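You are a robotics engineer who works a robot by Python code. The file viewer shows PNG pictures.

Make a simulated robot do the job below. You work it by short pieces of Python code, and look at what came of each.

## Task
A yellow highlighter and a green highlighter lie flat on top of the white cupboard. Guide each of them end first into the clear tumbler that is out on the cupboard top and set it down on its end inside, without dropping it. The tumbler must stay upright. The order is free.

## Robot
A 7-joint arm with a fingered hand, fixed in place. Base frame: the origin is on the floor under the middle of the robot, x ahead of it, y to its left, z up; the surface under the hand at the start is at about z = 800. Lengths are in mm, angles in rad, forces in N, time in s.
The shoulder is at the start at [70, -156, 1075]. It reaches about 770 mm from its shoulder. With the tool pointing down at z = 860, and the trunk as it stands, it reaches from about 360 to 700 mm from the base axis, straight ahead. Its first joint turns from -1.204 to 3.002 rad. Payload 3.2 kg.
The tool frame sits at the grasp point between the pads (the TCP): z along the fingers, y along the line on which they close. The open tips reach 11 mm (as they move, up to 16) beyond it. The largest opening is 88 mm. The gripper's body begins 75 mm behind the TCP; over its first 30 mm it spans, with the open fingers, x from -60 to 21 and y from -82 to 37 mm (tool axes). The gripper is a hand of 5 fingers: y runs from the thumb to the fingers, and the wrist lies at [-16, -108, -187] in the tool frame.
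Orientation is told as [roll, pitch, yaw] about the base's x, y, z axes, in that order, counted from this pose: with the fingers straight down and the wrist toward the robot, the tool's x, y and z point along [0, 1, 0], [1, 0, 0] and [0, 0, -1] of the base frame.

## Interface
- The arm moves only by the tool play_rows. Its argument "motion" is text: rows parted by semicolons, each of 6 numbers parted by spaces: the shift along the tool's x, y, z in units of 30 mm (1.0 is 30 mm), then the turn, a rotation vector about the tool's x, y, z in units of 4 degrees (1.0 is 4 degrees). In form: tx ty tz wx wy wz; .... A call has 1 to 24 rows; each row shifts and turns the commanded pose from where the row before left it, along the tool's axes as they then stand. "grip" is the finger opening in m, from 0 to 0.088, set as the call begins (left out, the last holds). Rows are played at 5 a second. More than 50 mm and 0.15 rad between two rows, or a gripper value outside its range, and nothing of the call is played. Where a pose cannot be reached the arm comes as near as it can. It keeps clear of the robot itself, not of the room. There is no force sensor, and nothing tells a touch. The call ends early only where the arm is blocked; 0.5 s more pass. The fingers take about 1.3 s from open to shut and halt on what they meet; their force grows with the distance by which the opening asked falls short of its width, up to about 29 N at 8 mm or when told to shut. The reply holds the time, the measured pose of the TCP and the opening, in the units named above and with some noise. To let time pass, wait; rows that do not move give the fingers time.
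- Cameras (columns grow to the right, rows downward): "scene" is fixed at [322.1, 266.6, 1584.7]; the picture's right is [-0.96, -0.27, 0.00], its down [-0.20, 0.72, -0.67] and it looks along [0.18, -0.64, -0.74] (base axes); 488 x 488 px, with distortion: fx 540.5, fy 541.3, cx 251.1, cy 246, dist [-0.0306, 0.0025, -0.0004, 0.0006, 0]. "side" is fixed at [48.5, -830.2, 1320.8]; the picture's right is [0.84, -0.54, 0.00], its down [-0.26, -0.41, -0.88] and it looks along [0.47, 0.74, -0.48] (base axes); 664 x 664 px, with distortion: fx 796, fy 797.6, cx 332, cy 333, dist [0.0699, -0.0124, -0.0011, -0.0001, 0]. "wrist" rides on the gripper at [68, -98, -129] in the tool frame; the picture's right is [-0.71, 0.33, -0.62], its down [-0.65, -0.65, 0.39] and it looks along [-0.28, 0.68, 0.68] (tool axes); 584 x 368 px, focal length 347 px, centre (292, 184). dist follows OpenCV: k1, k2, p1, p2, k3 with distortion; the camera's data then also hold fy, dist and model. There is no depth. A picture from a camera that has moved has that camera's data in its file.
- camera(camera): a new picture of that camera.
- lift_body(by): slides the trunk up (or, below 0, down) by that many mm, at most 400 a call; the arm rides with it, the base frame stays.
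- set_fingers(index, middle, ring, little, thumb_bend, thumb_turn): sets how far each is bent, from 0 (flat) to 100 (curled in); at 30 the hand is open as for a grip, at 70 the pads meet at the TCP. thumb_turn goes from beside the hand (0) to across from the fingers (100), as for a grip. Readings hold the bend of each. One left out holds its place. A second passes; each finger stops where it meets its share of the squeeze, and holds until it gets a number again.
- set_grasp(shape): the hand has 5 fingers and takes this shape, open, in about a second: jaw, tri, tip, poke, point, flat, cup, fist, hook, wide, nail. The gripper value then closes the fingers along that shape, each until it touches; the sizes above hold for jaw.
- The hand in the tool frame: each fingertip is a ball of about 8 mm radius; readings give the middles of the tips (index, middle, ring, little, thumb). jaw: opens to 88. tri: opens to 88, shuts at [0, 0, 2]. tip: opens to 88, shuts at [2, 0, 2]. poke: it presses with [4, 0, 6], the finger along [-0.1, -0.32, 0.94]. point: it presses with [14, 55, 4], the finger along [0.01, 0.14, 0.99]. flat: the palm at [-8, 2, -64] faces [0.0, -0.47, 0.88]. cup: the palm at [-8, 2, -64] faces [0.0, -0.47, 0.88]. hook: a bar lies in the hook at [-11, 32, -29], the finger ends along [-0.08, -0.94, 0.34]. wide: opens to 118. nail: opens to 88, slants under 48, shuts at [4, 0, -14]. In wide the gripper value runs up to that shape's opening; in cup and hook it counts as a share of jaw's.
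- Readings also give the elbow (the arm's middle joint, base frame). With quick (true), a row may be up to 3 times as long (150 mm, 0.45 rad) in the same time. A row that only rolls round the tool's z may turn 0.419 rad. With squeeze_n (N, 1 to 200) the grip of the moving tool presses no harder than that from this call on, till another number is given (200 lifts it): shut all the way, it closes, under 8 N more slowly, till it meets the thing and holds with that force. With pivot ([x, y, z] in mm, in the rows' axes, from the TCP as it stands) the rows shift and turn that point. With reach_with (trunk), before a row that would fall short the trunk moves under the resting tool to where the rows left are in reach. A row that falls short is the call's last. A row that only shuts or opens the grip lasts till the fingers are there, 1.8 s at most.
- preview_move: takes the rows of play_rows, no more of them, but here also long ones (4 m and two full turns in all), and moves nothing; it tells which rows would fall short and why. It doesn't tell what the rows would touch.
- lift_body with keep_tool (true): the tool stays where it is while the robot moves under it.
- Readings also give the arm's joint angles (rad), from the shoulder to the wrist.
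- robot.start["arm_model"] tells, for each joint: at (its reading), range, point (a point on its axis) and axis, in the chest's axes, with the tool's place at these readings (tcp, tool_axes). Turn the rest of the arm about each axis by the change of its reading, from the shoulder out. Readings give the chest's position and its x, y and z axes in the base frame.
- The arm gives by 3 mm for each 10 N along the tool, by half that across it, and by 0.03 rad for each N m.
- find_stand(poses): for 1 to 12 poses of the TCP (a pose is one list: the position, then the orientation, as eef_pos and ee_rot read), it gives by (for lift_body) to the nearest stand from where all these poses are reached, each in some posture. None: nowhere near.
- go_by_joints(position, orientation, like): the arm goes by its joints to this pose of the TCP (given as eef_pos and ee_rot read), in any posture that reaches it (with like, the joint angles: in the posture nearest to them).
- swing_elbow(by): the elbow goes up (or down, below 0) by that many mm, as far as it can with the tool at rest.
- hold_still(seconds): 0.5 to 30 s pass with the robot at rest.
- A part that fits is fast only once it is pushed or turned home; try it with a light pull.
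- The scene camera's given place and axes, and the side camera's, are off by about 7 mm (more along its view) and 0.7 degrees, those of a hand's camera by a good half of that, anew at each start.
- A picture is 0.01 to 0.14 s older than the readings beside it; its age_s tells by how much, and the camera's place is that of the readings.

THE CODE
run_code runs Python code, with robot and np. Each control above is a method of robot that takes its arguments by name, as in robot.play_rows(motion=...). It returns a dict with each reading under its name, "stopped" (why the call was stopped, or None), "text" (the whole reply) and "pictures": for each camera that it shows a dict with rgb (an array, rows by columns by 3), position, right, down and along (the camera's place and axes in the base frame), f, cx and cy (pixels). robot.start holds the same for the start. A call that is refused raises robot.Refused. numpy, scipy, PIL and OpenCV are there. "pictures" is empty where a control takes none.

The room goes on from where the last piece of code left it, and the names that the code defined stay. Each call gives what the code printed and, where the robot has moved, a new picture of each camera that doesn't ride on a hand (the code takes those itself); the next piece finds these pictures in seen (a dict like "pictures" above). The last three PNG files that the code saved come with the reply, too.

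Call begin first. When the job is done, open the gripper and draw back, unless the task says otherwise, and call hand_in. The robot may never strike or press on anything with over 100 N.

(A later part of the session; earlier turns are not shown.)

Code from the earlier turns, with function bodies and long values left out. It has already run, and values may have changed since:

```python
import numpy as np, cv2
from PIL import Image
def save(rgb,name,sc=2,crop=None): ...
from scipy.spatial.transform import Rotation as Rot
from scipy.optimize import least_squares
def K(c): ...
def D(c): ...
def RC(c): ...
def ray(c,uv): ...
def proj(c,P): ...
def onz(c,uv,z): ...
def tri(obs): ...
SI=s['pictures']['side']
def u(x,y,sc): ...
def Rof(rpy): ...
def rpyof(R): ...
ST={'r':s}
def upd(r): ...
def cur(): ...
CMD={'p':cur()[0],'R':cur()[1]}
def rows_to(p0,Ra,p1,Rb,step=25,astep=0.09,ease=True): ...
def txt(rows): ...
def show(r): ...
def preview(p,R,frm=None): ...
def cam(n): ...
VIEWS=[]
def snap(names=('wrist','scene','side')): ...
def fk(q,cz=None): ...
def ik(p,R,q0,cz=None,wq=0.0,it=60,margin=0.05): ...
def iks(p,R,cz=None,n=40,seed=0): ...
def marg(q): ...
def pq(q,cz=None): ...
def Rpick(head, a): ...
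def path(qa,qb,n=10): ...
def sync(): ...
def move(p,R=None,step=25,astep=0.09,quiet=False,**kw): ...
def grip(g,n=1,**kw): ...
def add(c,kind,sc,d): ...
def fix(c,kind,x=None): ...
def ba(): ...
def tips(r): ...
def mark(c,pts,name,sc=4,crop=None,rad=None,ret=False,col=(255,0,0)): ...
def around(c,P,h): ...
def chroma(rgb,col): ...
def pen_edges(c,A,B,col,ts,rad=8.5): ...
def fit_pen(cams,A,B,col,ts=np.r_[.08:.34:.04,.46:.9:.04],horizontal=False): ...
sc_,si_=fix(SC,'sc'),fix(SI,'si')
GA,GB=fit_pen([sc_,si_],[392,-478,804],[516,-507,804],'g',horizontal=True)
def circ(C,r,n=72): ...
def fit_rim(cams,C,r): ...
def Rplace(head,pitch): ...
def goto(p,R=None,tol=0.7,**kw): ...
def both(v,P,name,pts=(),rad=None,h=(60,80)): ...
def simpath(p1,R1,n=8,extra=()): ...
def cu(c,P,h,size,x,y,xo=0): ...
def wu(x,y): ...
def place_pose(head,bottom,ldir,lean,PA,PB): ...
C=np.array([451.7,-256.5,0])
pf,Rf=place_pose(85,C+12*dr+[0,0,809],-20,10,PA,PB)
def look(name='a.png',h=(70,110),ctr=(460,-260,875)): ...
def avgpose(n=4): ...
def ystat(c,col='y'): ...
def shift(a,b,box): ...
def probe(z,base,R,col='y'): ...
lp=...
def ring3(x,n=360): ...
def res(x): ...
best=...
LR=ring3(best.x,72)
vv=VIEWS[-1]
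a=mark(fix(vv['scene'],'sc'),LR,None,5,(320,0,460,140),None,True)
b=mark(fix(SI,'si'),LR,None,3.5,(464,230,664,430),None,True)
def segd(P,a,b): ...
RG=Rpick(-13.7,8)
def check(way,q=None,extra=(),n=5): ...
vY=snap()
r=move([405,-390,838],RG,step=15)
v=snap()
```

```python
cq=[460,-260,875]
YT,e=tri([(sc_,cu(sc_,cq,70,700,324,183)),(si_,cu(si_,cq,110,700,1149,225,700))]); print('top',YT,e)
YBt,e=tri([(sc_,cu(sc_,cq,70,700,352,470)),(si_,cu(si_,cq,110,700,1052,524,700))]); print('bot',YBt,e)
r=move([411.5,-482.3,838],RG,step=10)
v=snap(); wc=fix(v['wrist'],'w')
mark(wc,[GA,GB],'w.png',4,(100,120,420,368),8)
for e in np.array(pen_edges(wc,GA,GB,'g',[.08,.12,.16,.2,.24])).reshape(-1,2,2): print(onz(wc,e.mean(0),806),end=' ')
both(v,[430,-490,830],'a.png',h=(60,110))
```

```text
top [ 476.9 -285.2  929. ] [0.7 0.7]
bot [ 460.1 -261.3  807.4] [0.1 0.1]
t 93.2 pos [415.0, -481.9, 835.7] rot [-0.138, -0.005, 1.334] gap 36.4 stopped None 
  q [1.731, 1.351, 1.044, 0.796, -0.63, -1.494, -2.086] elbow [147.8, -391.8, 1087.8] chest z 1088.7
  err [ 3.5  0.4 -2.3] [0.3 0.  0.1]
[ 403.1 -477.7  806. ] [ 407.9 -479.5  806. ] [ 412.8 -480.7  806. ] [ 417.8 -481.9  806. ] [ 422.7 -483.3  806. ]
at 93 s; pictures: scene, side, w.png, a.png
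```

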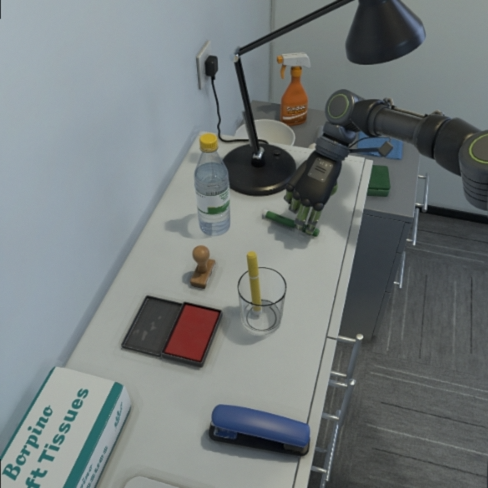

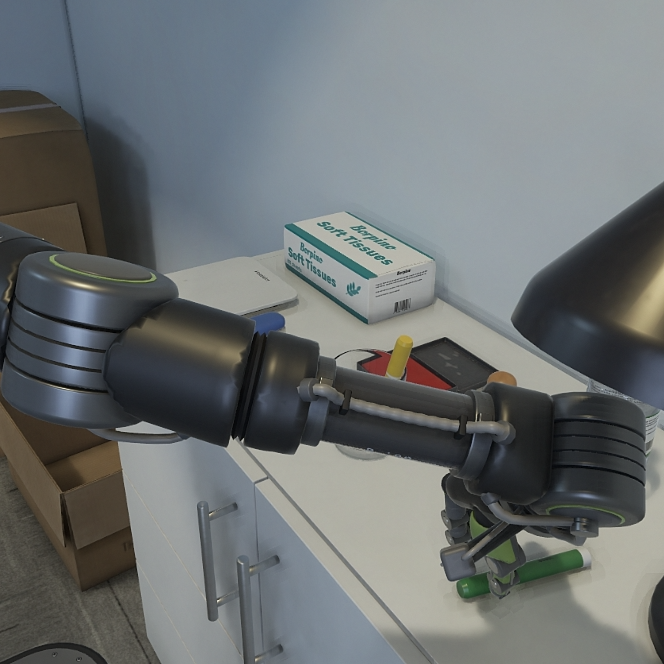

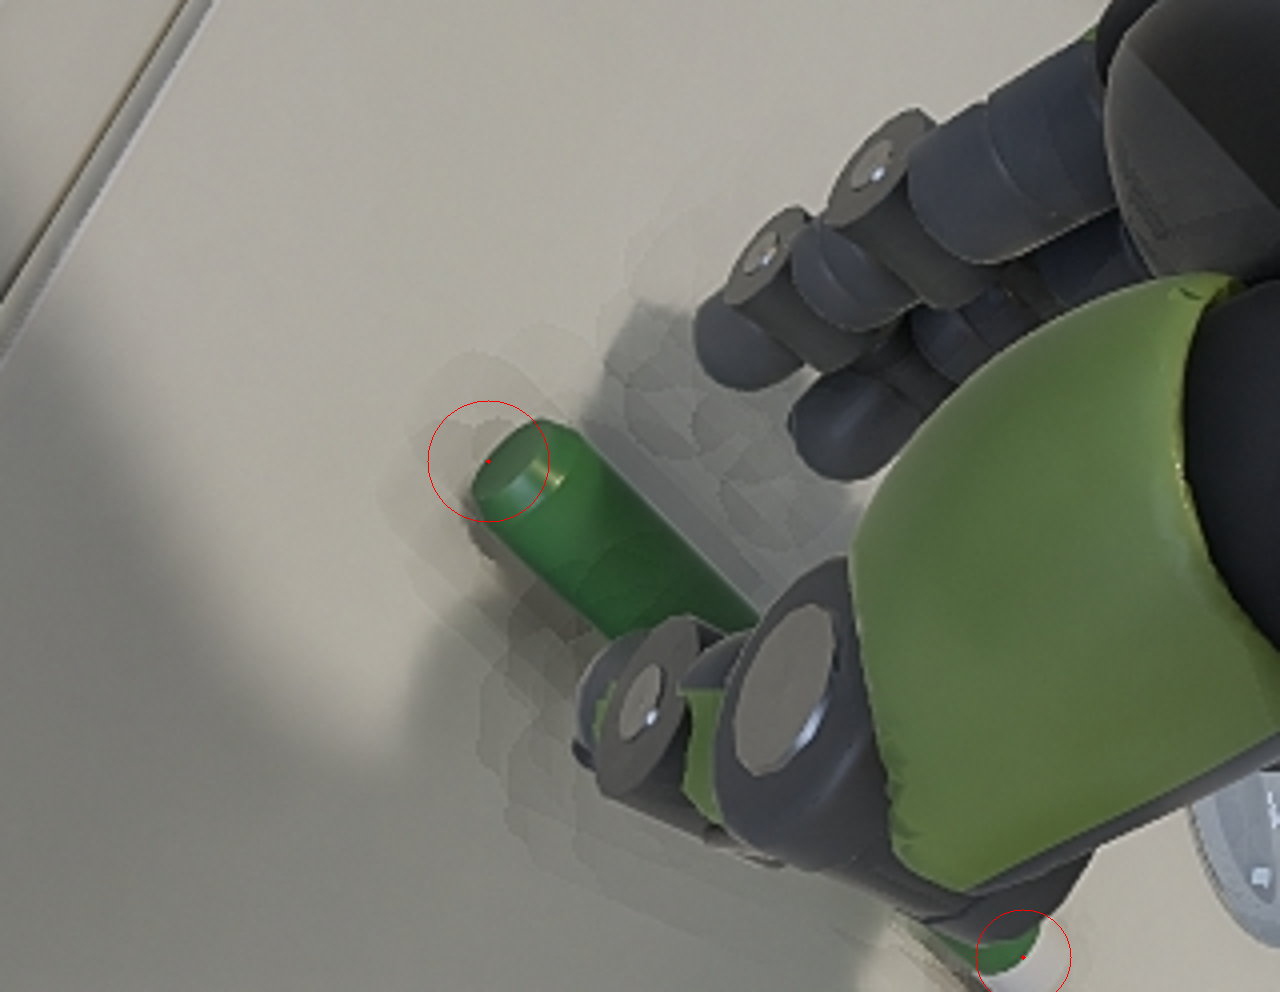

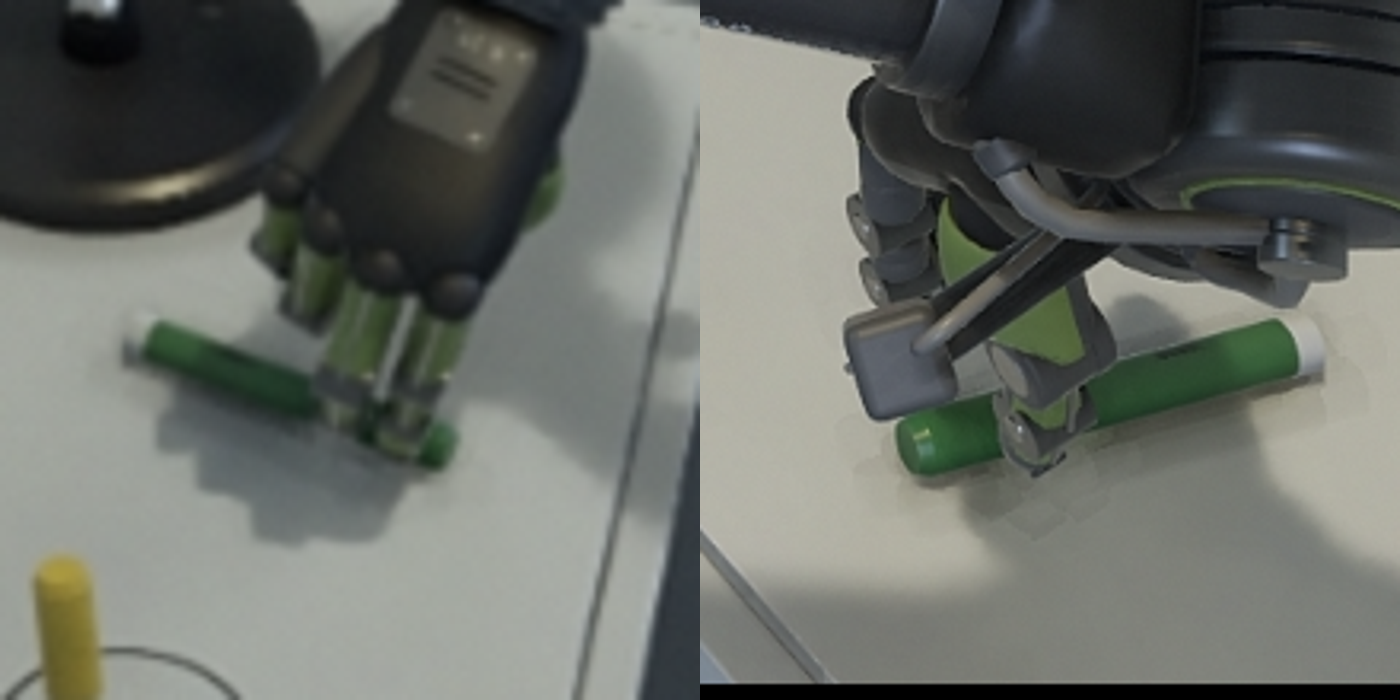

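```python
capG=onz(wc,wu(508,458),806); print(capG)
dG=np.array([np.cos(np.radians(-13.7)),np.sin(np.radians(-13.7)),0]); tg=capG+18.5*dG+[0,0.3,0]; print(tg)
CMD['p']=cur()[0]
r=move([tg[0],tg[1],821],RG,step=5,grip=0.03)
for z in (817,815,813.5,812):
    r=move([tg[0],tg[1],z],RG,step=3,quiet=True); print(z,r['eef_pos'],r['ee_rot'],r['chest position'][2],[r['fingertips'][i] for i in (0,1,4)])
v=snap(); wc=fix(v['wrist'],'w')
mark(wc,[],'w.png',4,(100,120,420,368),8)
both(v,[430,-490,830],'a.png',h=(60,110))
```

```text
[ 394.7 -475.8  806. ]
[ 412.7 -479.9  806. ]
t 94.5 pos [412.1, -478.0, 820.3] rot [-0.138, -0.005, 1.334] gap 33.6 stopped None 
  q [1.693, 1.351, 1.031, 0.806, -0.599, -1.456, -2.112] elbow [149.0, -394.5, 1086.1] chest z 1088.7
  err [-0.6  1.9 -0.7] [0.3 0.  0.1]
817 [411.3, -479.0, 816.7] [-0.139, -0.005, 1.334] 1088.7 [[9.5, 22.4, 3.4], [-9.2, 16.2, 1.9], [1.1, -9.5, -0.8]]
815 [411.5, -478.8, 816.0] [-0.138, -0.005, 1.334] 1088.7 [[10.1, 22.4, 2.8], [-9.3, 22.9, 2.4], [0.9, -23.6, 1.9]]
813.5 [409.7, -477.9, 813.8] [-0.139, -0.005, 1.334] 1088.7 [[10.1, 22.4, 2.8], [-9.3, 22.9, 2.4], [0.9, -23.6, 1.9]]
812 [411.6, -479.2, 813.2] [-0.138, -0.005, 1.334] 1088.7 [[10.1, 22.4, 2.8], [-9.3, 22.9, 2.4], [0.9, -23.6, 1.9]]
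at 98 s; pictures: scene, side, w.png, a.png
```

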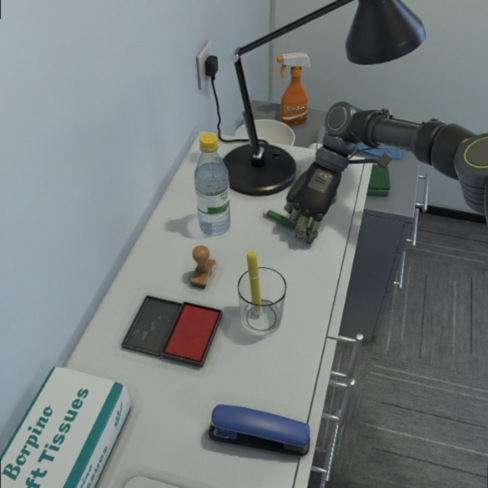

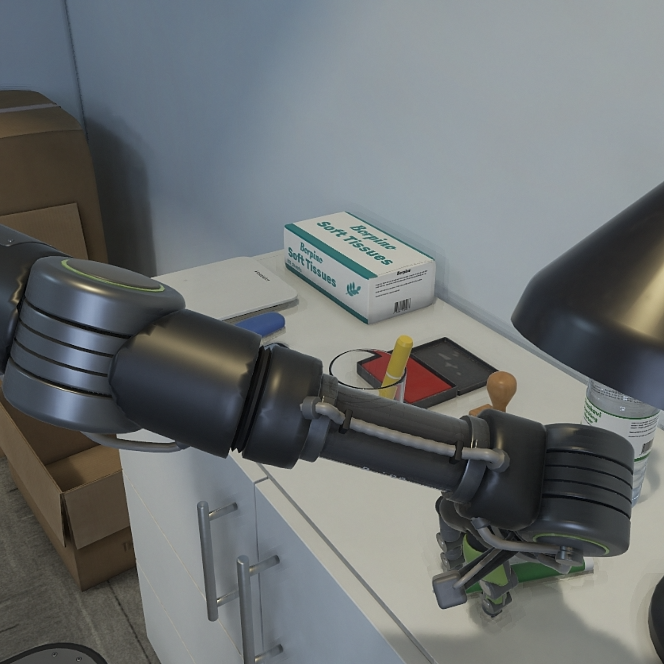

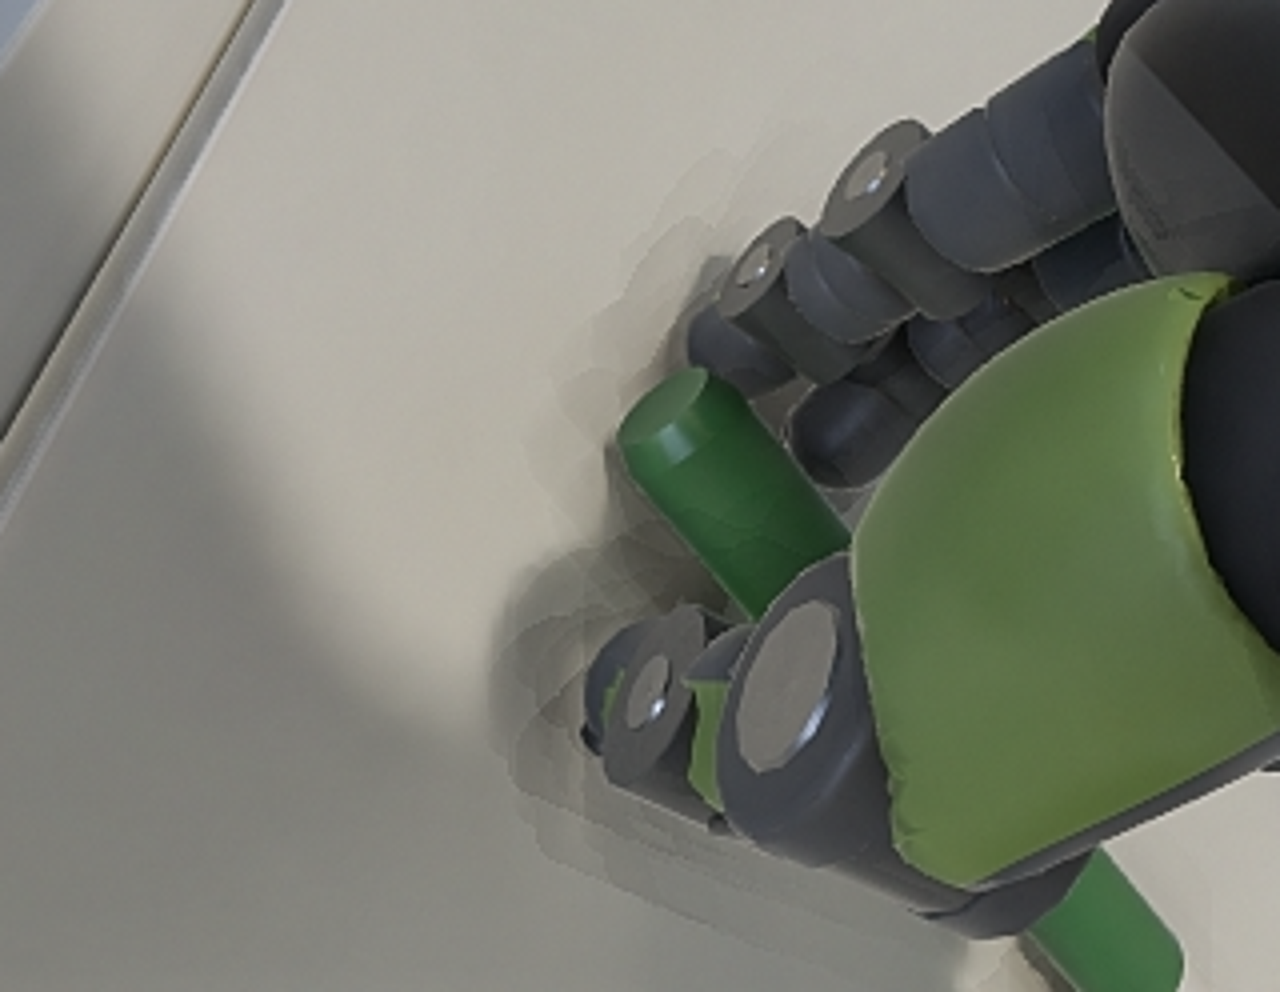

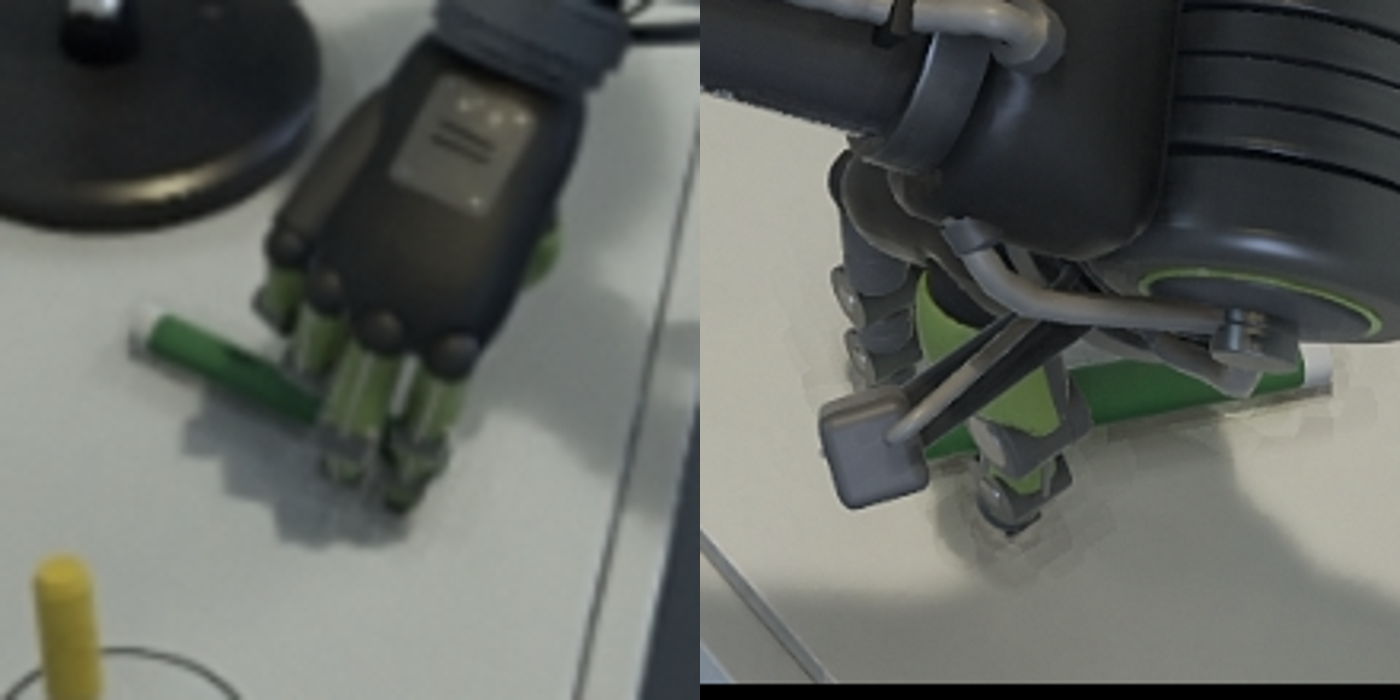

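```python
capG=onz(wc,wu(660,405),806); print('cap',capG)
cq=[430,-490,830]
wG=onz(sc_,cu(sc_,cq,60,700,142,322),806); print('white',wG, onz(si_,cu(si_,cq,110,700,1327,364,700),806))
mid=onz(wc,(wu(1030,938)+wu(1102,852))/2,806); m2=onz(wc,(wu(757,620)+wu(848,538))/2,806); print(mid,m2)
for a_,b_ in ((capG,wG),(capG,mid)): print(np.degrees(np.arctan2(*(b_-a_)[[1,0]])),np.linalg.norm(b_-a_))
```

```text
cap [ 397.2 -470.2  806. ]
white [ 510.7 -510.6  806. ] [ 507.9 -516.2  806. ]
[ 489.6 -503.1  806. ] [ 426.4 -480.8  806. ]
-19.577414861965 120.49659901908915
-19.57259918129873 98.1230640398744
at 98 s; pictures: none, as the robot has not moved
```

```python
hG=-19.6; dG=np.array([np.cos(np.radians(hG)),np.sin(np.radians(hG)),0]); RG=Rpick(hG,8)
tg=capG+18*dG+[0.5,0.0,0]; print(tg)
off=np.array([-1.3,0.9,0])
r=move([CMD['p'][0],CMD['p'][1],818],CMD['R'],step=3,quiet=True)
r=move([tg[0]-off[0],tg[1]-off[1],818],RG,step=2,astep=0.03)
for z in (815,813.5,812.3):
    r=move([tg[0]-off[0],tg[1]-off[1],z],RG,step=3,quiet=True); print(z,r['eef_pos'],r['ee_rot'],r['chest position'][2],[r['fingertips'][i] for i in (0,1,4)])
v=snap(); wc=fix(v['wrist'],'w')
mark(wc,[],'w.png',4,(100,120,420,368),8)
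```

```text
[ 414.6 -476.2  806. ]
t 99.5 pos [414.5, -476.5, 818.6] rot [-0.134, -0.006, 1.236] gap 30.1 stopped None 
  q [1.728, 1.408, 1.025, 0.902, -0.623, -1.368, -2.004] elbow [133.0, -396.1, 1085.1] chest z 1088.7
  err [-1.4  0.6  0.6] [0.4 0.2 0.4]
815 [414.6, -477.4, 815.9] [-0.134, -0.006, 1.236] 1088.7 [[10.1, 22.4, 2.8], [-9.3, 22.9, 2.4], [1.0, -23.5, 2.9]]
813.5 [414.4, -476.1, 813.9] [-0.134, -0.006, 1.236] 1088.7 [[10.1, 22.4, 2.8], [-9.3, 22.9, 2.4], [1.0, -23.5, 2.9]]
812.3 [414.7, -475.7, 812.6] [-0.135, -0.004, 1.236] 1088.7 [[10.1, 22.4, 2.8], [-9.3, 22.9, 2.4], [-0.1, -24.1, 1.9]]
at 101 s; pictures: scene, side, w.png
```

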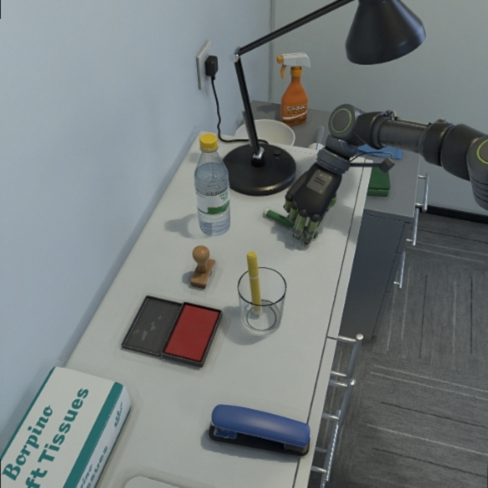

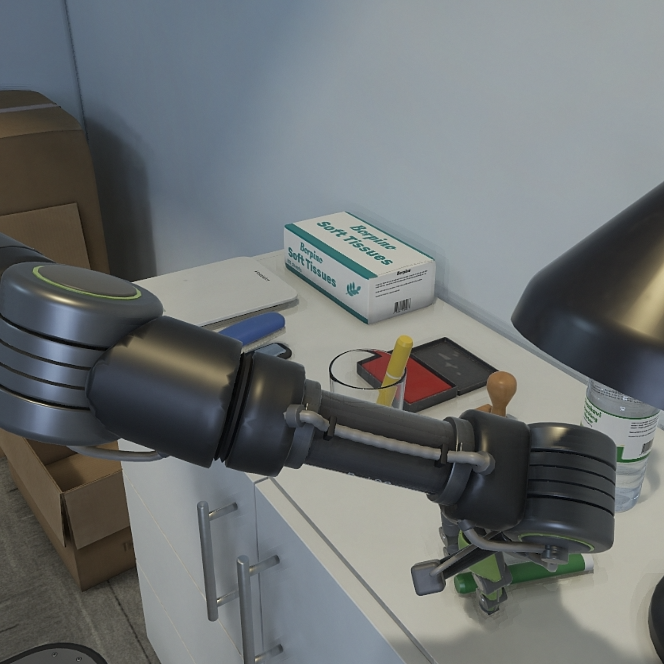

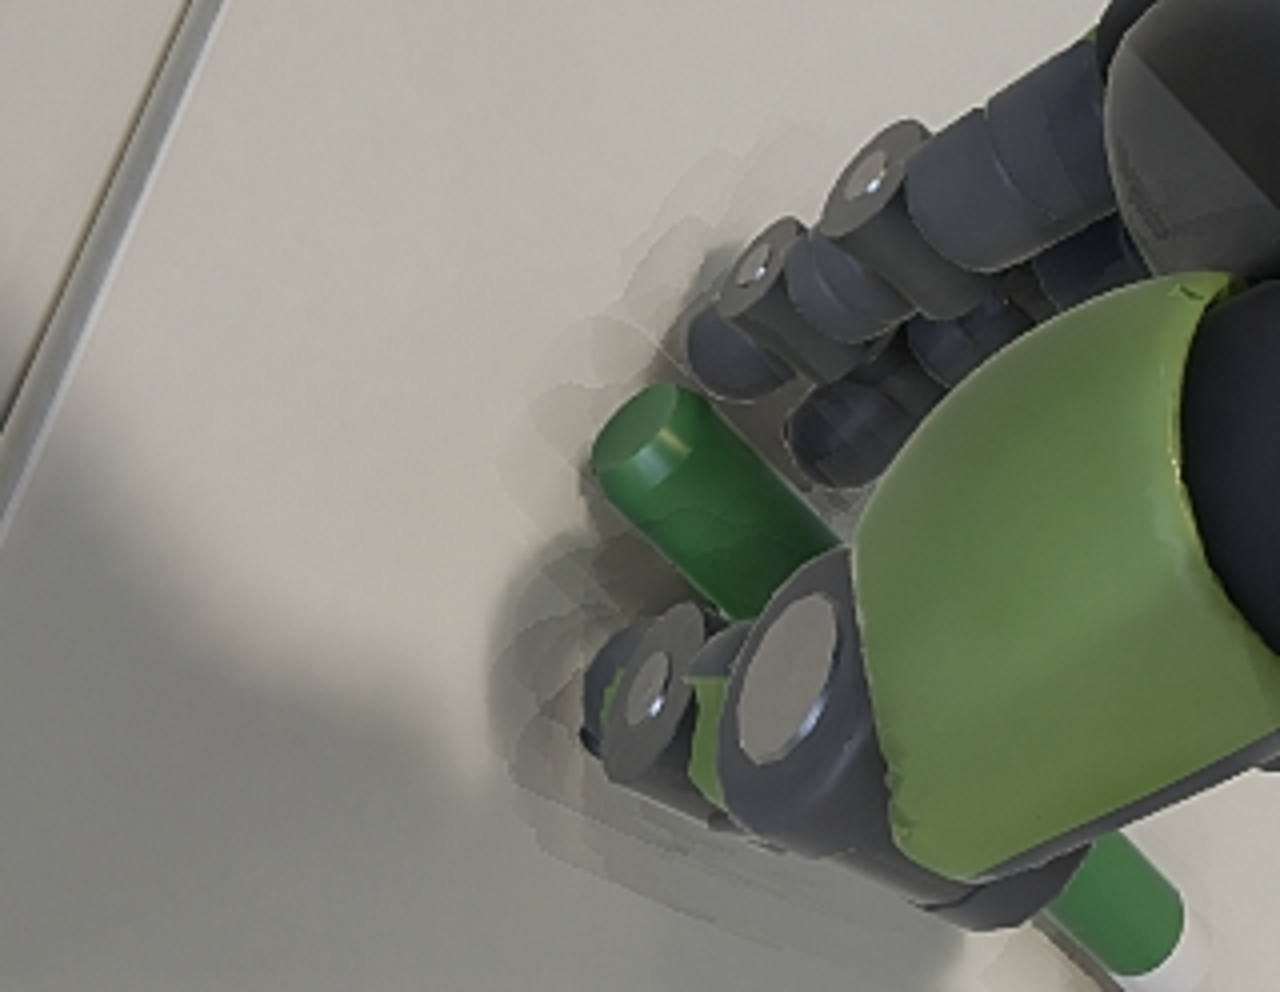

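```python
r=grip(0.0,n=1,squeeze_n=10); print(r['finger_gap'],r['fingertips'],r['eef_pos'])
r=grip(0.0,n=3); print(r['finger_gap'],r['fingertips'],r['eef_pos'])
c0=cam('wrist')
r=move(CMD['p']+[0,0,13],RG,step=3); print(r['fingertips'])
v=snap(); wc=fix(v['wrist'],'w')
Image.fromarray(np.hstack([mark(c,[],None,3,(180,160,420,368),None,True) for c in (c0,wc)])).save('w.png')
both(v,[440,-490,830],'a.png',h=(60,110))
```

```text
17.2 [[10.5, 11.8, 2.8], [-9.1, 12.7, 3.1], [-28.8, -4.0, -46.8], [-42.2, -5.9, -53.3], [-0.4, -18.5, 2.3]] [414.8, -475.4, 812.4]
11.8 [[8.4, 13.8, 2.2], [-9.2, 11.1, 3.9], [-28.4, -4.0, -52.0], [-42.2, -6.3, -57.6], [-0.7, -16.2, 2.0]] [414.7, -475.2, 812.8]
t 104.5 pos [414.0, -475.9, 824.4] rot [-0.134, -0.006, 1.236] gap 11.6 stopped None 
  q [1.758, 1.422, 1.028, 0.923, -0.651, -1.379, -1.981] elbow [127.7, -398.2, 1085.3] chest z 1088.7
  err [-1.9  1.2 -0.9] [0.4 0.2 0.4]
[[8.4, 13.8, 2.2], [-9.2, 11.1, 3.9], [-27.8, -4.0, -53.9], [-41.8, -5.7, -59.7], [-0.7, -16.2, 2.0]]
at 105 s; pictures: scene, side, w.png, a.png
```

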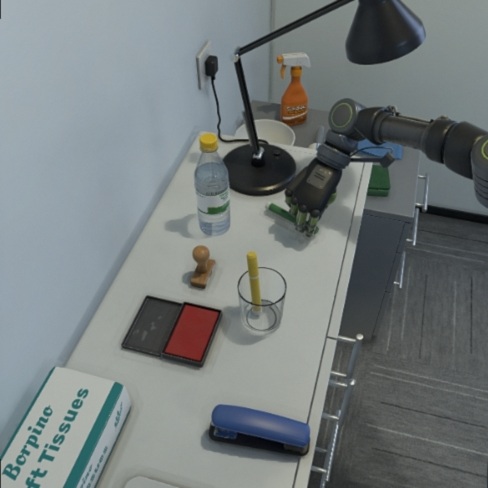

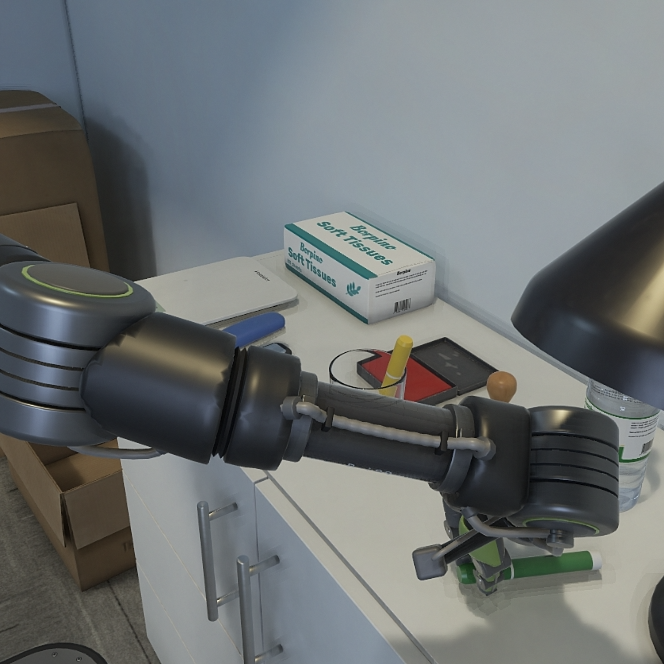

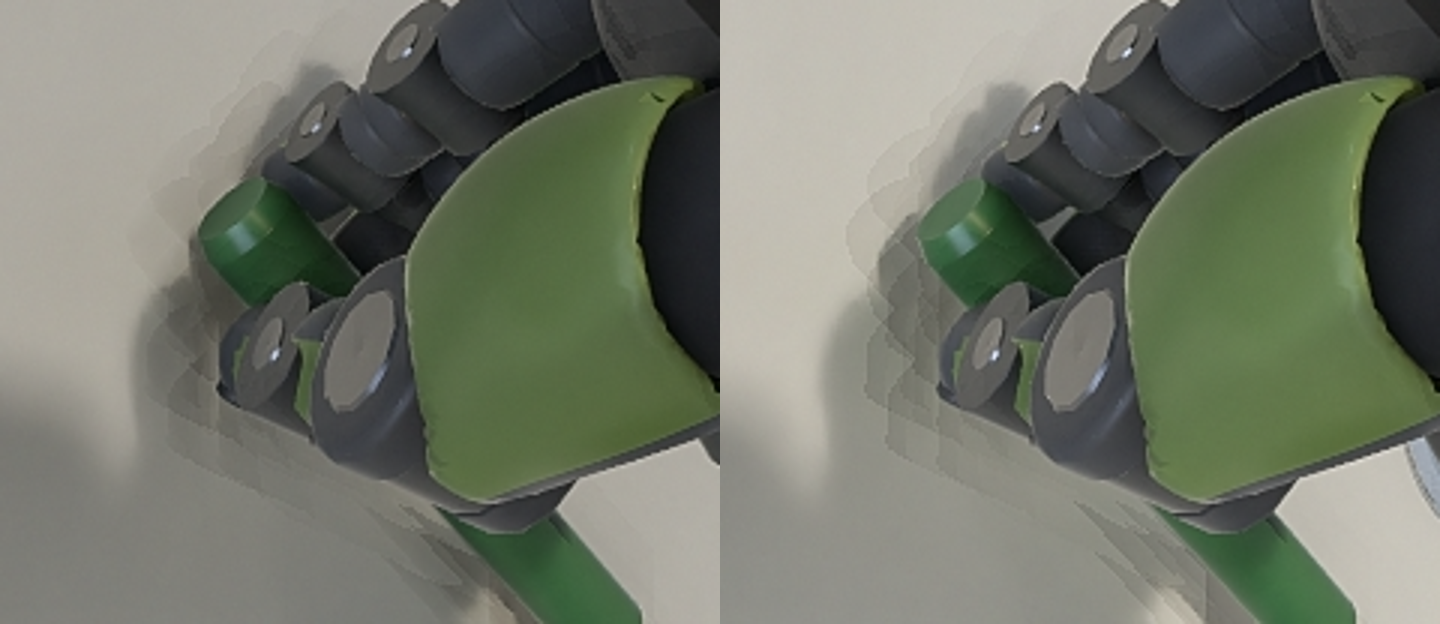

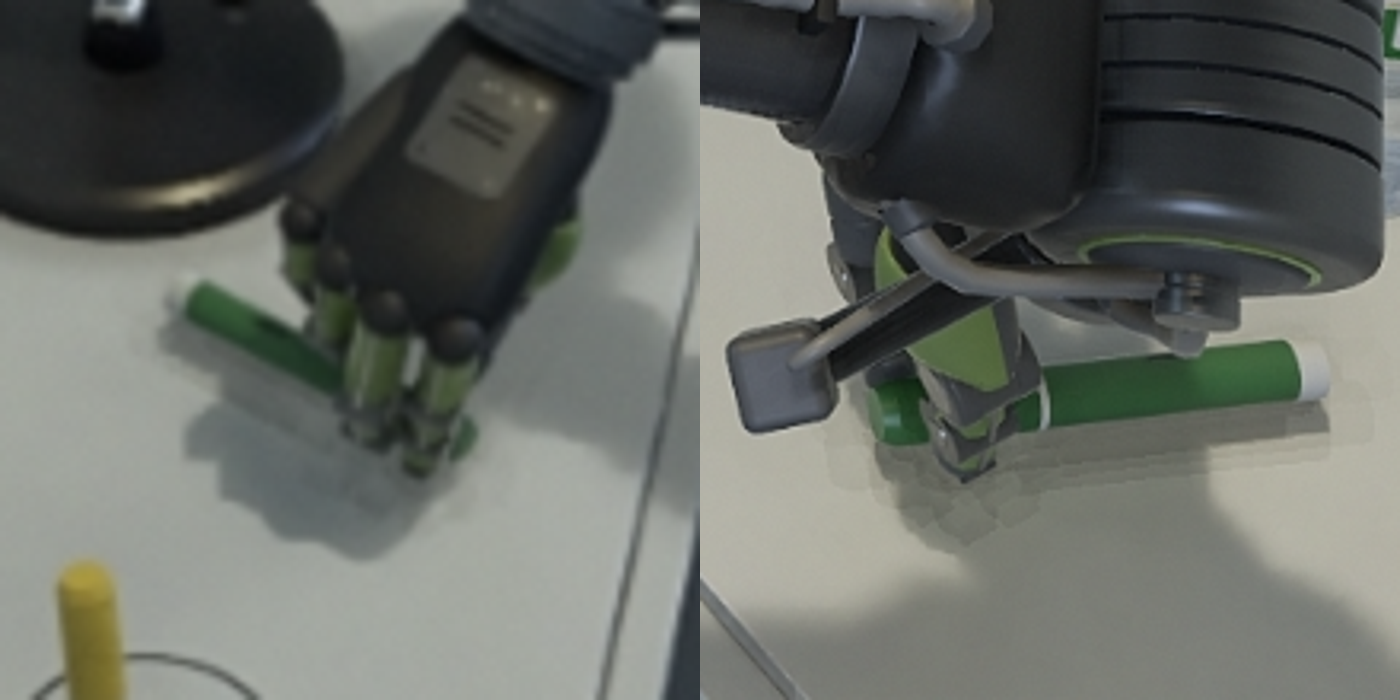

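```python
pc,Rc=cur(); cq=[440,-490,830]
B,e=tri([(sc_,cu(sc_,cq,60,700,177,293)),(si_,cu(si_,cq,110,700,1324,370,700))]); print(B,e,Rc.T@(B-pc))
A,e=tri([(si_,cu(si_,cq,110,700,877,415,700)),(wc,np.array(u(957-720,205,3))+[180,160])]); print(A,e,Rc.T@(A-pc),np.linalg.norm(A-B))
PA,PB=Rc.T@(A-pc),Rc.T@(B-pc)
r=move([414,-472,836],RG,step=6,quiet=True)
r=move([405,-385,840],RG,step=12)
r=move([405,-372,965],RG,step=15)
r=move([440,-270,1030],RG,step=15)
r=upd(robot.lift_body(by=100,keep_tool=True)); show(r); sync()
print(r['fingertips'])
v=snap(); pc,Rc=cur()
both(v,pc+[40,-20,0],'a.png',[pc+Rc@PA,pc+Rc@PB],8,h=(90,130))
mark(fix(v['wrist'],'w'),[pc+Rc@PA,pc+Rc@PB],'w.png',3,(180,160,420,368),8)
dr=np.array([np.cos(np.radians(192)),np.sin(np.radians(192)),0])
pf,Rf=place_pose(50,C+15*dr+[0,0,809],192,8.5,PA,PB); print(pf,np.round(Rf,2).tolist())
ph=pf+[0,0,125]
check([(ph,Rf),(pf,Rf)],extra=[PB],n=6)
print(preview(ph,Rf))
```

```text
[ 509.6 -521.7  813.2] [0.2 0.2] [-102.9  -11.9   25.1]
[ 406.5 -462.3  803.8] [0.9 0.9] [14.2 10.3 18.9] 119.38292008149482
t 107.5 pos [403.5, -384.8, 841.4] rot [-0.135, -0.006, 1.236] gap 10.3 stopped None 
  q [1.895, 1.698, 1.1, 1.522, -0.948, -1.237, -1.607] elbow [68.1, -407.6, 1074.8] chest z 1088.7
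  err [-1.5  0.2  1.4] [0.4 0.1 0.4]
t 109.7 pos [403.6, -372.0, 965.4] rot [-0.135, -0.006, 1.236] gap 10.8 stopped None 
  q [2.054, 1.696, 1.335, 1.576, -1.026, -1.532, -1.335] elbow [71.5, -406.5, 1080.0] chest z 1088.7
  err [-1.4  0.   0.4] [0.4 0.1 0.4]
t 112.1 pos [437.9, -268.3, 1030.7] rot [-0.134, -0.006, 1.236] gap 12.0 stopped None 
  q [2.131, 1.494, 1.384, 1.703, -1.0, -1.464, -0.995] elbow [111.0, -402.6, 1109.3] chest z 1088.7
  err [-2.1  1.7  0.7] [0.4 0.2 0.4]
t 113.9 pos [439.0, -269.7, 1030.7] rot [-0.134, -0.006, 1.236] gap 11.8 stopped None 
  q [1.958, 1.588, 1.281, 1.805, -1.047, -1.232, -1.126] elbow [96.2, -406.3, 1189.3] chest z 1188.0
[[8.4, 11.8, 1.6], [-9.9, 10.1, 2.7], [-27.4, -3.0, -56.0], [-42.0, -5.7, -60.0], [0.0, -16.5, 3.1]]
[ 403.6 -272.8  909.4] [[-0.25, 0.71, 0.65], [0.13, -0.65, 0.75], [0.96, 0.27, 0.07]]
to [ 403.6 -272.8 1034.4] angle 128
   m 0.77 e 0.000 q6 -1.13 wr [ 373. -414. 1181.] lamp-arm 174 lamp-cam 232 low 1020 [[518.0, -327.0, 1000.0]]
   m 0.76 e 0.000 q6 -1.03 wr [ 342. -441. 1135.] lamp-arm 138 lamp-cam 229 low 1022 [[499.0, -329.0, 978.0]]
   m 0.65 e 0.000 q6 -0.92 wr [ 307. -447. 1084.] lamp-arm 141 lamp-cam 238 low 1025 [[480.0, -321.0, 959.0]]
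   m 0.51 e 0.000 q6 -0.81 wr [ 269. -431. 1037.] lamp-arm 184 lamp-cam 256 low 1005 [[462.0, -306.0, 943.0]]
   m 0.34 e 0.000 q6 -0.69 wr [ 235. -396.  999.] lamp-arm 243 lamp-cam 279 low 972 [[447.0, -284.0, 935.0]]
   m 0.11 e 0.000 q6 -0.54 wr [ 208. -346.  977.] lamp-arm 303 lamp-cam 304 low 952 [[437.0, -260.0, 934.0]]
to [ 403.6 -272.8  909.4] angle 0
   m 0.12 e 0.000 q6 -0.59 wr [ 208. -346.  956.] lamp-arm 314 lamp-cam 309 low 931 [[437.0, -260.0, 913.0]]
   m 0.12 e 0.000 q6 -0.63 wr [ 208. -346.  935.] lamp-arm 326 lamp-cam 316 low 910 [[437.0, -260.0, 892.0]]
   m 0.12 e 0.000 q6 -0.67 wr [ 208. -346.  914.] lamp-arm 339 lamp-cam 323 low 889 [[437.0, -260.0, 872.0]]
   m 0.12 e 0.000 q6 -0.72 wr [ 208. -346.  894.] lamp-arm 352 lamp-cam 332 low 868 [[437.0, -260.0, 851.0]]
   m 0.11 e 0.000 q6 -0.77 wr [ 208. -346.  873.] lamp-arm 366 lamp-cam 342 low 847 [[437.0, -260.0, 830.0]]
   m 0.11 e 0.000 q6 -0.81 wr [ 208. -346.  852.] lamp-arm 379 lamp-cam 353 low 827 [[437.0, -260.0, 809.0]]
every row is in reach
fingertips at the last pose, as now bent (base frame): [[410.0, -278.0, 1047.0], [414.0, -278.0, 1029.0], [371.0, -316.0, 1003.0], [370.0, -320.0, 989.0], [393.0, -259.0, 1030.0]]
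at 114 s; pictures: scene, side, a.png, w.png
```

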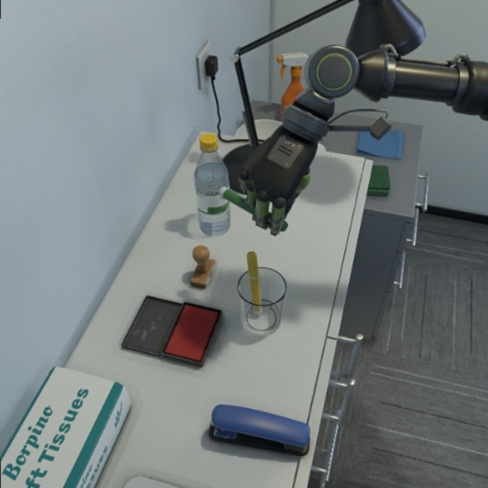

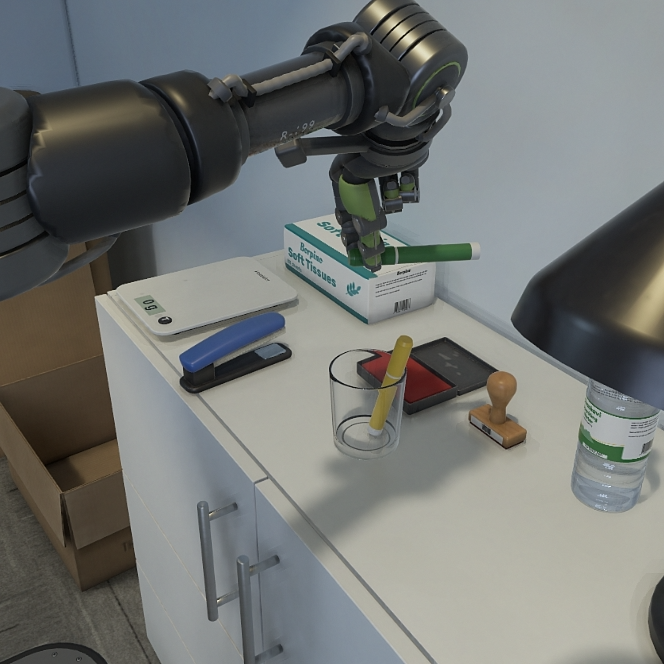

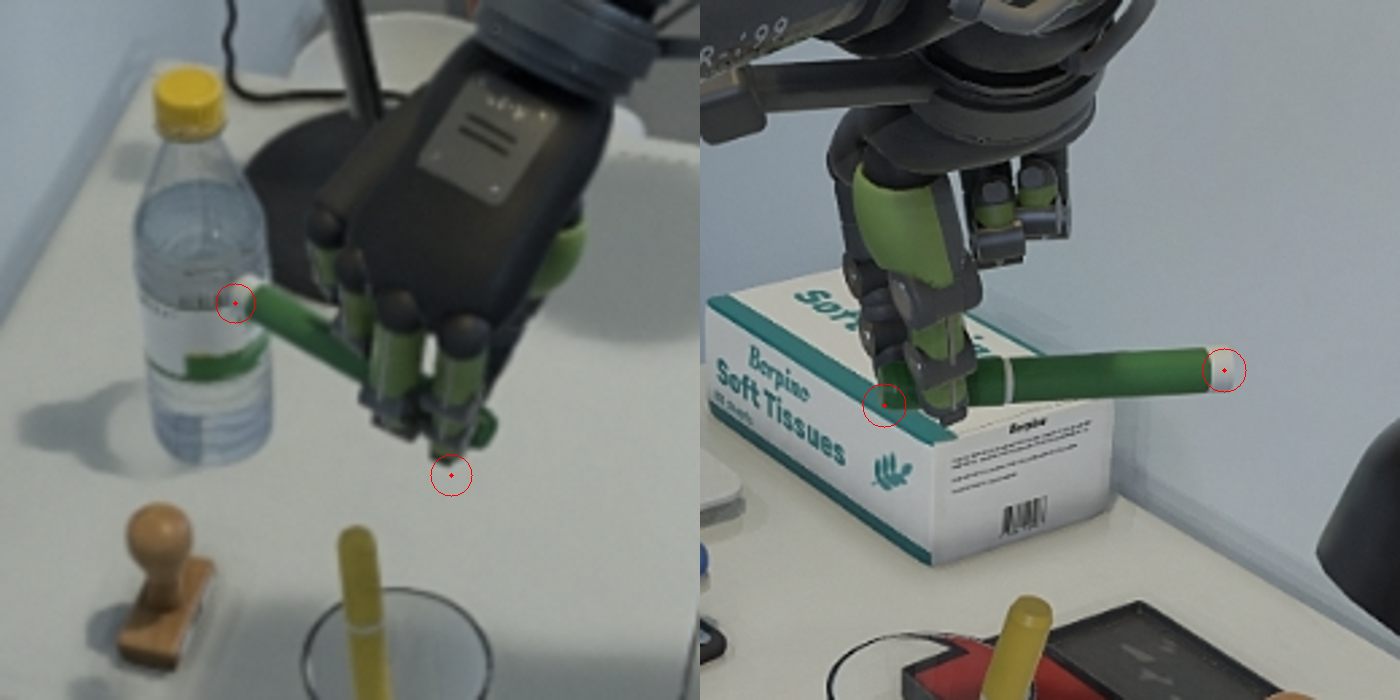

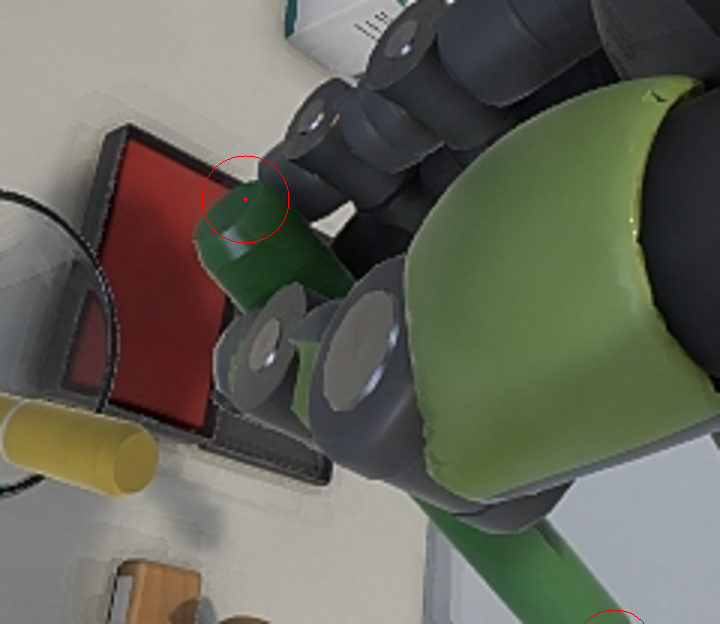

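```python
cq=pc+[40,-20,0]; wc=fix(v['wrist'],'w')
B,e=tri([(sc_,cu(sc_,cq,90,700,238,287)),(si_,cu(si_,cq,130,700,1231,369,700))]); print(B,e,Rc.T@(B-pc))
A,e=tri([(sc_,cu(sc_,cq,90,700,491,436)),(si_,cu(si_,cq,130,700,882,385,700)),(wc,np.array(u(233,208,3))+[180,160])]); print(A,e,Rc.T@(A-pc),np.linalg.norm(A-B))
A2,B2=fit_pen([fix(v['scene'],'sc'),fix(v['side'],'si')],A,B,'g',ts=np.r_[.55:.92:.03]); print(Rc.T@(A2-pc),Rc.T@(B2-pc))
PA,PB=Rc.T@(A-pc),Rc.T@(B-pc)
HS=[(9,13,2,9),(9,21,-12,10),(10,31,-33,12),(-10,12,3,9),(-10,22,-12,10),(-10,33,-33,12),(9,25,3,10),(9,32,-13,10),(-10,25,3,10),(-10,33,-12,10),(-10,40,-35,12),
    (-28,5,-36,10),(-28,26,-40,11),(-45,3,-42,10),(-47,20,-46,11),(-50,25,-75,12),(-48,0,-85,14),(0,-16,2,10),(0,-27,-12,11),(0,-42,-35,14),(0,-27,3,10)]
HS=np.array(HS,float)
GL=np.vstack([circ([C[0],C[1],z],34+(z-798)/91*5.5,90) for z in np.linspace(798,889,20)])
def clear(p,R):
    P=p+HS[:,:3]@R.T
    g=(np.linalg.norm(P[:,None]-GL[None],axis=2).min(1)-HS[:,3]-1)
    y=np.array([segd(Pi[None],YBt,YT) for Pi in P])-HS[:,3]-8
    pen=p+(PA+np.linspace(0,1,30)[:,None]*(PB-PA))@R.T
    return g.min(),int(g.argmin()),y.min(),segd(pen,YBt,YT)-16
q0=np.array([1.5,1.6,.63,1.85,1.2,-1,-1.5])
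for hd in (50,60,70):
  for ld,rb,ln in ((190,16,8),(205,16,8),(220,16,8),(235,16,8)):
    dr=np.array([np.cos(np.radians(ld)),np.sin(np.radians(ld)),0])
    p_,R_=place_pose(hd,C+rb*dr+[0,0,809],ld,ln,PA,PB); q,e=ik(p_,R_,q0)
    print(hd,ld,rb,ln,p_,'glass %.0f(%d) yellow %.0f pens %.0f'%clear(p_,R_),end=' '); pq(q)
```

```text
[ 534.2 -320.7 1022.5] [1.1 1.1] [-104.7  -16.9   22.2]
[ 420.2 -267.1 1023.8] [1.2 2.7 1.7] [19.3 -3.7  4.4] 125.9591512652823
A [ 420.2 -267.  1022.9] B [ 534.2 -320.8 1022.7] r 7.57 [(14, 0.43), (26, 0.12)]
[19.5 -3.7  5.3] [-104.7  -17.1   22.1]
50 190 16 8 [ 420.9 -270.9  915.6] glass 11(4) yellow 14 pens 8 q  1.44  1.48  0.55  1.81  1.53 -1.23 -1.96  m 0.70 elb [ 103.7 -401.2 1160. ] wr [ 219.5 -343.4  885.2]
50 205 16 8 [ 423.4 -278.6  915.3] glass 9(3) yellow 14 pens 7 q  1.44  1.48  0.55  1.78  1.52 -1.22 -1.89  m 0.73 elb [ 104.2 -401.2 1160. ] wr [ 221.9 -350.8  884.6]
50 220 16 8 [ 427.7 -285.5  915. ] glass 8(3) yellow 13 pens 5 q  1.45  1.48  0.55  1.76  1.51 -1.20 -1.83  m 0.75 elb [ 103.4 -401.3 1160.5] wr [ 226.  -357.6  886. ]
50 235 16 8 [ 433.7 -290.9  914.8] glass 7(3) yellow 12 pens 3 q  1.46  1.49  0.57  1.75  1.50 -1.15 -1.78  m 0.77 elb [ 101.7 -401.7 1161.3] wr [ 231.6 -363.4  889.4]
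60 190 16 8 [ 422.4 -270.8  915.8] glass 11(4) yellow 10 pens 8 q  1.45  1.47  0.57  1.69  1.31 -1.19 -1.77  m 0.81 elb [ 107.  -400.8 1160.4] wr [ 236.7 -377.5  886.7]
60 205 16 8 [ 424.9 -278.6  915.5] glass 11(8) yellow 9 pens 7 q  1.44  1.45  0.57  1.65  1.32 -1.21 -1.71  m 0.80 elb [ 110.8 -400.1 1159.7] wr [ 239.1 -384.7  884.7]
60 220 16 8 [ 429.3 -285.4  915.2] glass 9(3) yellow 8 pens 5 q  1.44  1.44  0.57  1.62  1.31 -1.21 -1.65  m 0.80 elb [ 113.5 -399.6 1159.3] wr [ 243.3 -391.4  884.8]
60 235 16 8 [ 435.3 -290.8  915. ] glass 7(3) yellow 7 pens 3 q  1.45  1.44  0.58  1.60  1.31 -1.19 -1.59  m 0.82 elb [ 114.9 -399.4 1159.5] wr [ 249.  -396.9  886.9]
70 190 16 8 [ 424.  -270.5  916.1] glass 12(11) yellow 7 pens 8 q  1.45  1.42  0.59  1.54  1.13 -1.23 -1.59  m 0.78 elb [ 120.3 -398.2 1159. ] wr [ 259.5 -408.2  889.1]
70 205 16 8 [ 426.4 -278.2  915.7] glass 11(4) yellow 4 pens 7 q  1.43  1.39  0.59  1.50  1.15 -1.26 -1.54  m 0.74 elb [ 126.5 -396.6 1157.1] wr [ 262.  -415.3  885.8]
70 220 16 8 [ 430.8 -285.   915.4] glass 10(3) yellow 3 pens 5 q  1.42  1.36  0.59  1.46  1.16 -1.28 -1.48  m 0.73 elb [ 131.6 -395.2 1155.5] wr [ 266.2 -421.8  884.5]
70 235 16 8 [ 436.8 -290.5  915.1] glass 8(3) yellow 2 pens 3 q  1.41  1.35  0.60  1.43  1.16 -1.28 -1.42  m 0.73 elb [ 135.4 -394.  1154.6] wr [ 272.  -427.2  885.3]
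at 114 s; pictures: none, as the robot has not moved
```

```python
ld=190; dr=np.array([np.cos(np.radians(ld)),np.sin(np.radians(ld)),0])
pf,Rf=place_pose(52,C+16*dr+[0,0,809],ld,8,PA,PB); print(pf)
ph=pf+[0,0,125]
way=[([425,-255,1060],RG),(ph+[0,0,15],Rf),(ph,Rf)]
check(way+[(pf,Rf)],extra=[PB],n=4)
r=move(*way[0],step=15)
t=preview(*way[1]); print(t)
if t.startswith('every row'):
    r=move(*way[1],step=15,astep=0.095)
    r=goto(ph,Rf,step=8)
    v=look(h=(90,130),ctr=(440,-262,930))
```

```text
[ 421.2 -270.9  915.7]
to [ 425. -255. 1060.] angle 1
   m 0.70 e 0.000 q6 -1.25 wr [ 391. -366. 1225.] lamp-arm 220 lamp-cam 250 low 1026 [[531.0, -317.0, 1030.0]]
   m 0.67 e 0.000 q6 -1.26 wr [ 387. -361. 1232.] lamp-arm 224 lamp-cam 255 low 1033 [[527.0, -314.0, 1038.0]]
   m 0.65 e 0.000 q6 -1.27 wr [ 383. -357. 1240.] lamp-arm 229 lamp-cam 260 low 1041 [[523.0, -310.0, 1045.0]]
   m 0.63 e 0.000 q6 -1.29 wr [ 380. -353. 1247.] lamp-arm 233 lamp-cam 265 low 1048 [[520.0, -307.0, 1053.0]]
to [ 421.2 -270.9 1055.7] angle 127
   m 0.68 e 0.000 q6 -1.10 wr [ 352. -413. 1193.] lamp-arm 178 lamp-cam 248 low 1048 [[498.0, -326.0, 1017.0]]
   m 0.61 e 0.000 q6 -0.88 wr [ 308. -433. 1124.] lamp-arm 147 lamp-cam 249 low 1049 [[472.0, -322.0, 981.0]]
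   m 0.40 e 0.000 q6 -0.63 wr [ 260. -410. 1063.] lamp-arm 194 lamp-cam 266 low 1023 [[449.0, -297.0, 956.0]]
   m 0.12 e 0.000 q6 -0.33 wr [ 222. -350. 1025.] lamp-arm 272 lamp-cam 290 low 988 [[436.0, -259.0, 949.0]]
to [ 421.2 -270.9 1040.7] angle 0
   m 0.12 e 0.000 q6 -0.33 wr [ 222. -350. 1022.] lamp-arm 273 lamp-cam 290 low 985 [[436.0, -259.0, 945.0]]
   m 0.12 e 0.000 q6 -0.34 wr [ 222. -350. 1018.] lamp-arm 275 lamp-cam 290 low 981 [[436.0, -259.0, 941.0]]
   m 0.11 e 0.000 q6 -0.35 wr [ 222. -350. 1014.] lamp-arm 276 lamp-cam 291 low 977 [[436.0, -259.0, 938.0]]
   m 0.11 e 0.000 q6 -0.35 wr [ 222. -350. 1010.] lamp-arm 278 lamp-cam 291 low 973 [[436.0, -259.0, 934.0]]
to [ 421.2 -270.9  915.7] angle 0
   m 0.09 e 0.000 q6 -0.41 wr [ 222. -350.  979.] lamp-arm 293 lamp-cam 297 low 942 [[436.0, -259.0, 903.0]]
   m 0.07 e 0.000 q6 -0.47 wr [ 222. -350.  948.] lamp-arm 310 lamp-cam 305 low 911 [[436.0, -259.0, 871.0]]
   m 0.05 e 0.000 q6 -0.53 wr [ 222. -350.  917.] lamp-arm 329 lamp-cam 317 low 880 [[436.0, -259.0, 840.0]]
   m 0.05 e 0.000 q6 -0.60 wr [ 222. -350.  885.] lamp-arm 350 lamp-cam 331 low 848 [[436.0, -259.0, 809.0]]
t 114.9 pos [426.3, -253.7, 1060.2] rot [-0.139, 0.0, 1.227] gap 11.8 stopped None 
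  q [2.014, 1.618, 1.332, 1.895, -1.073, -1.29, -1.009] elbow [86.6, -406.7, 1185.9] chest z 1186.0
  err [1.3 1.3 0.2] [ 0.   0.  -0.1]
every row is in reach
fingertips at the last pose, as now bent (base frame): [[430.0, -275.0, 1067.0], [431.0, -276.0, 1049.0], [386.0, -316.0, 1030.0], [384.0, -320.0, 1016.0], [409.0, -258.0, 1052.0]]
t 120.5 pos [420.1, -271.1, 1056.3] rot [1.537, -0.205, -0.686] gap 10.9 stopped None 
  q [2.089, 2.459, 0.703, 2.246, 0.086, -0.323, -0.911] elbow [-77.6, -325.8, 1076.2] chest z 1185.9
  err [-1.1 -0.2  0.6] [-0.2 -0.5 -0.1]
t 121.4 pos [420.8, -270.9, 1042.1] rot [1.535, -0.194, -0.684] gap 10.9 stopped None 
  q [2.115, 2.466, 0.653, 2.213, 0.079, -0.34, -0.932] elbow [-76.2, -325.0, 1073.0] chest z 1185.9
  err [-0.4  0.   1.4] [0.2 0.1 0. ]
pen top [ 418.3 -262.3 1060.2] end [ 435.4 -259.   935.4] gap 10.9
at 121 s; pictures: scene, side, a.png, w.png
```

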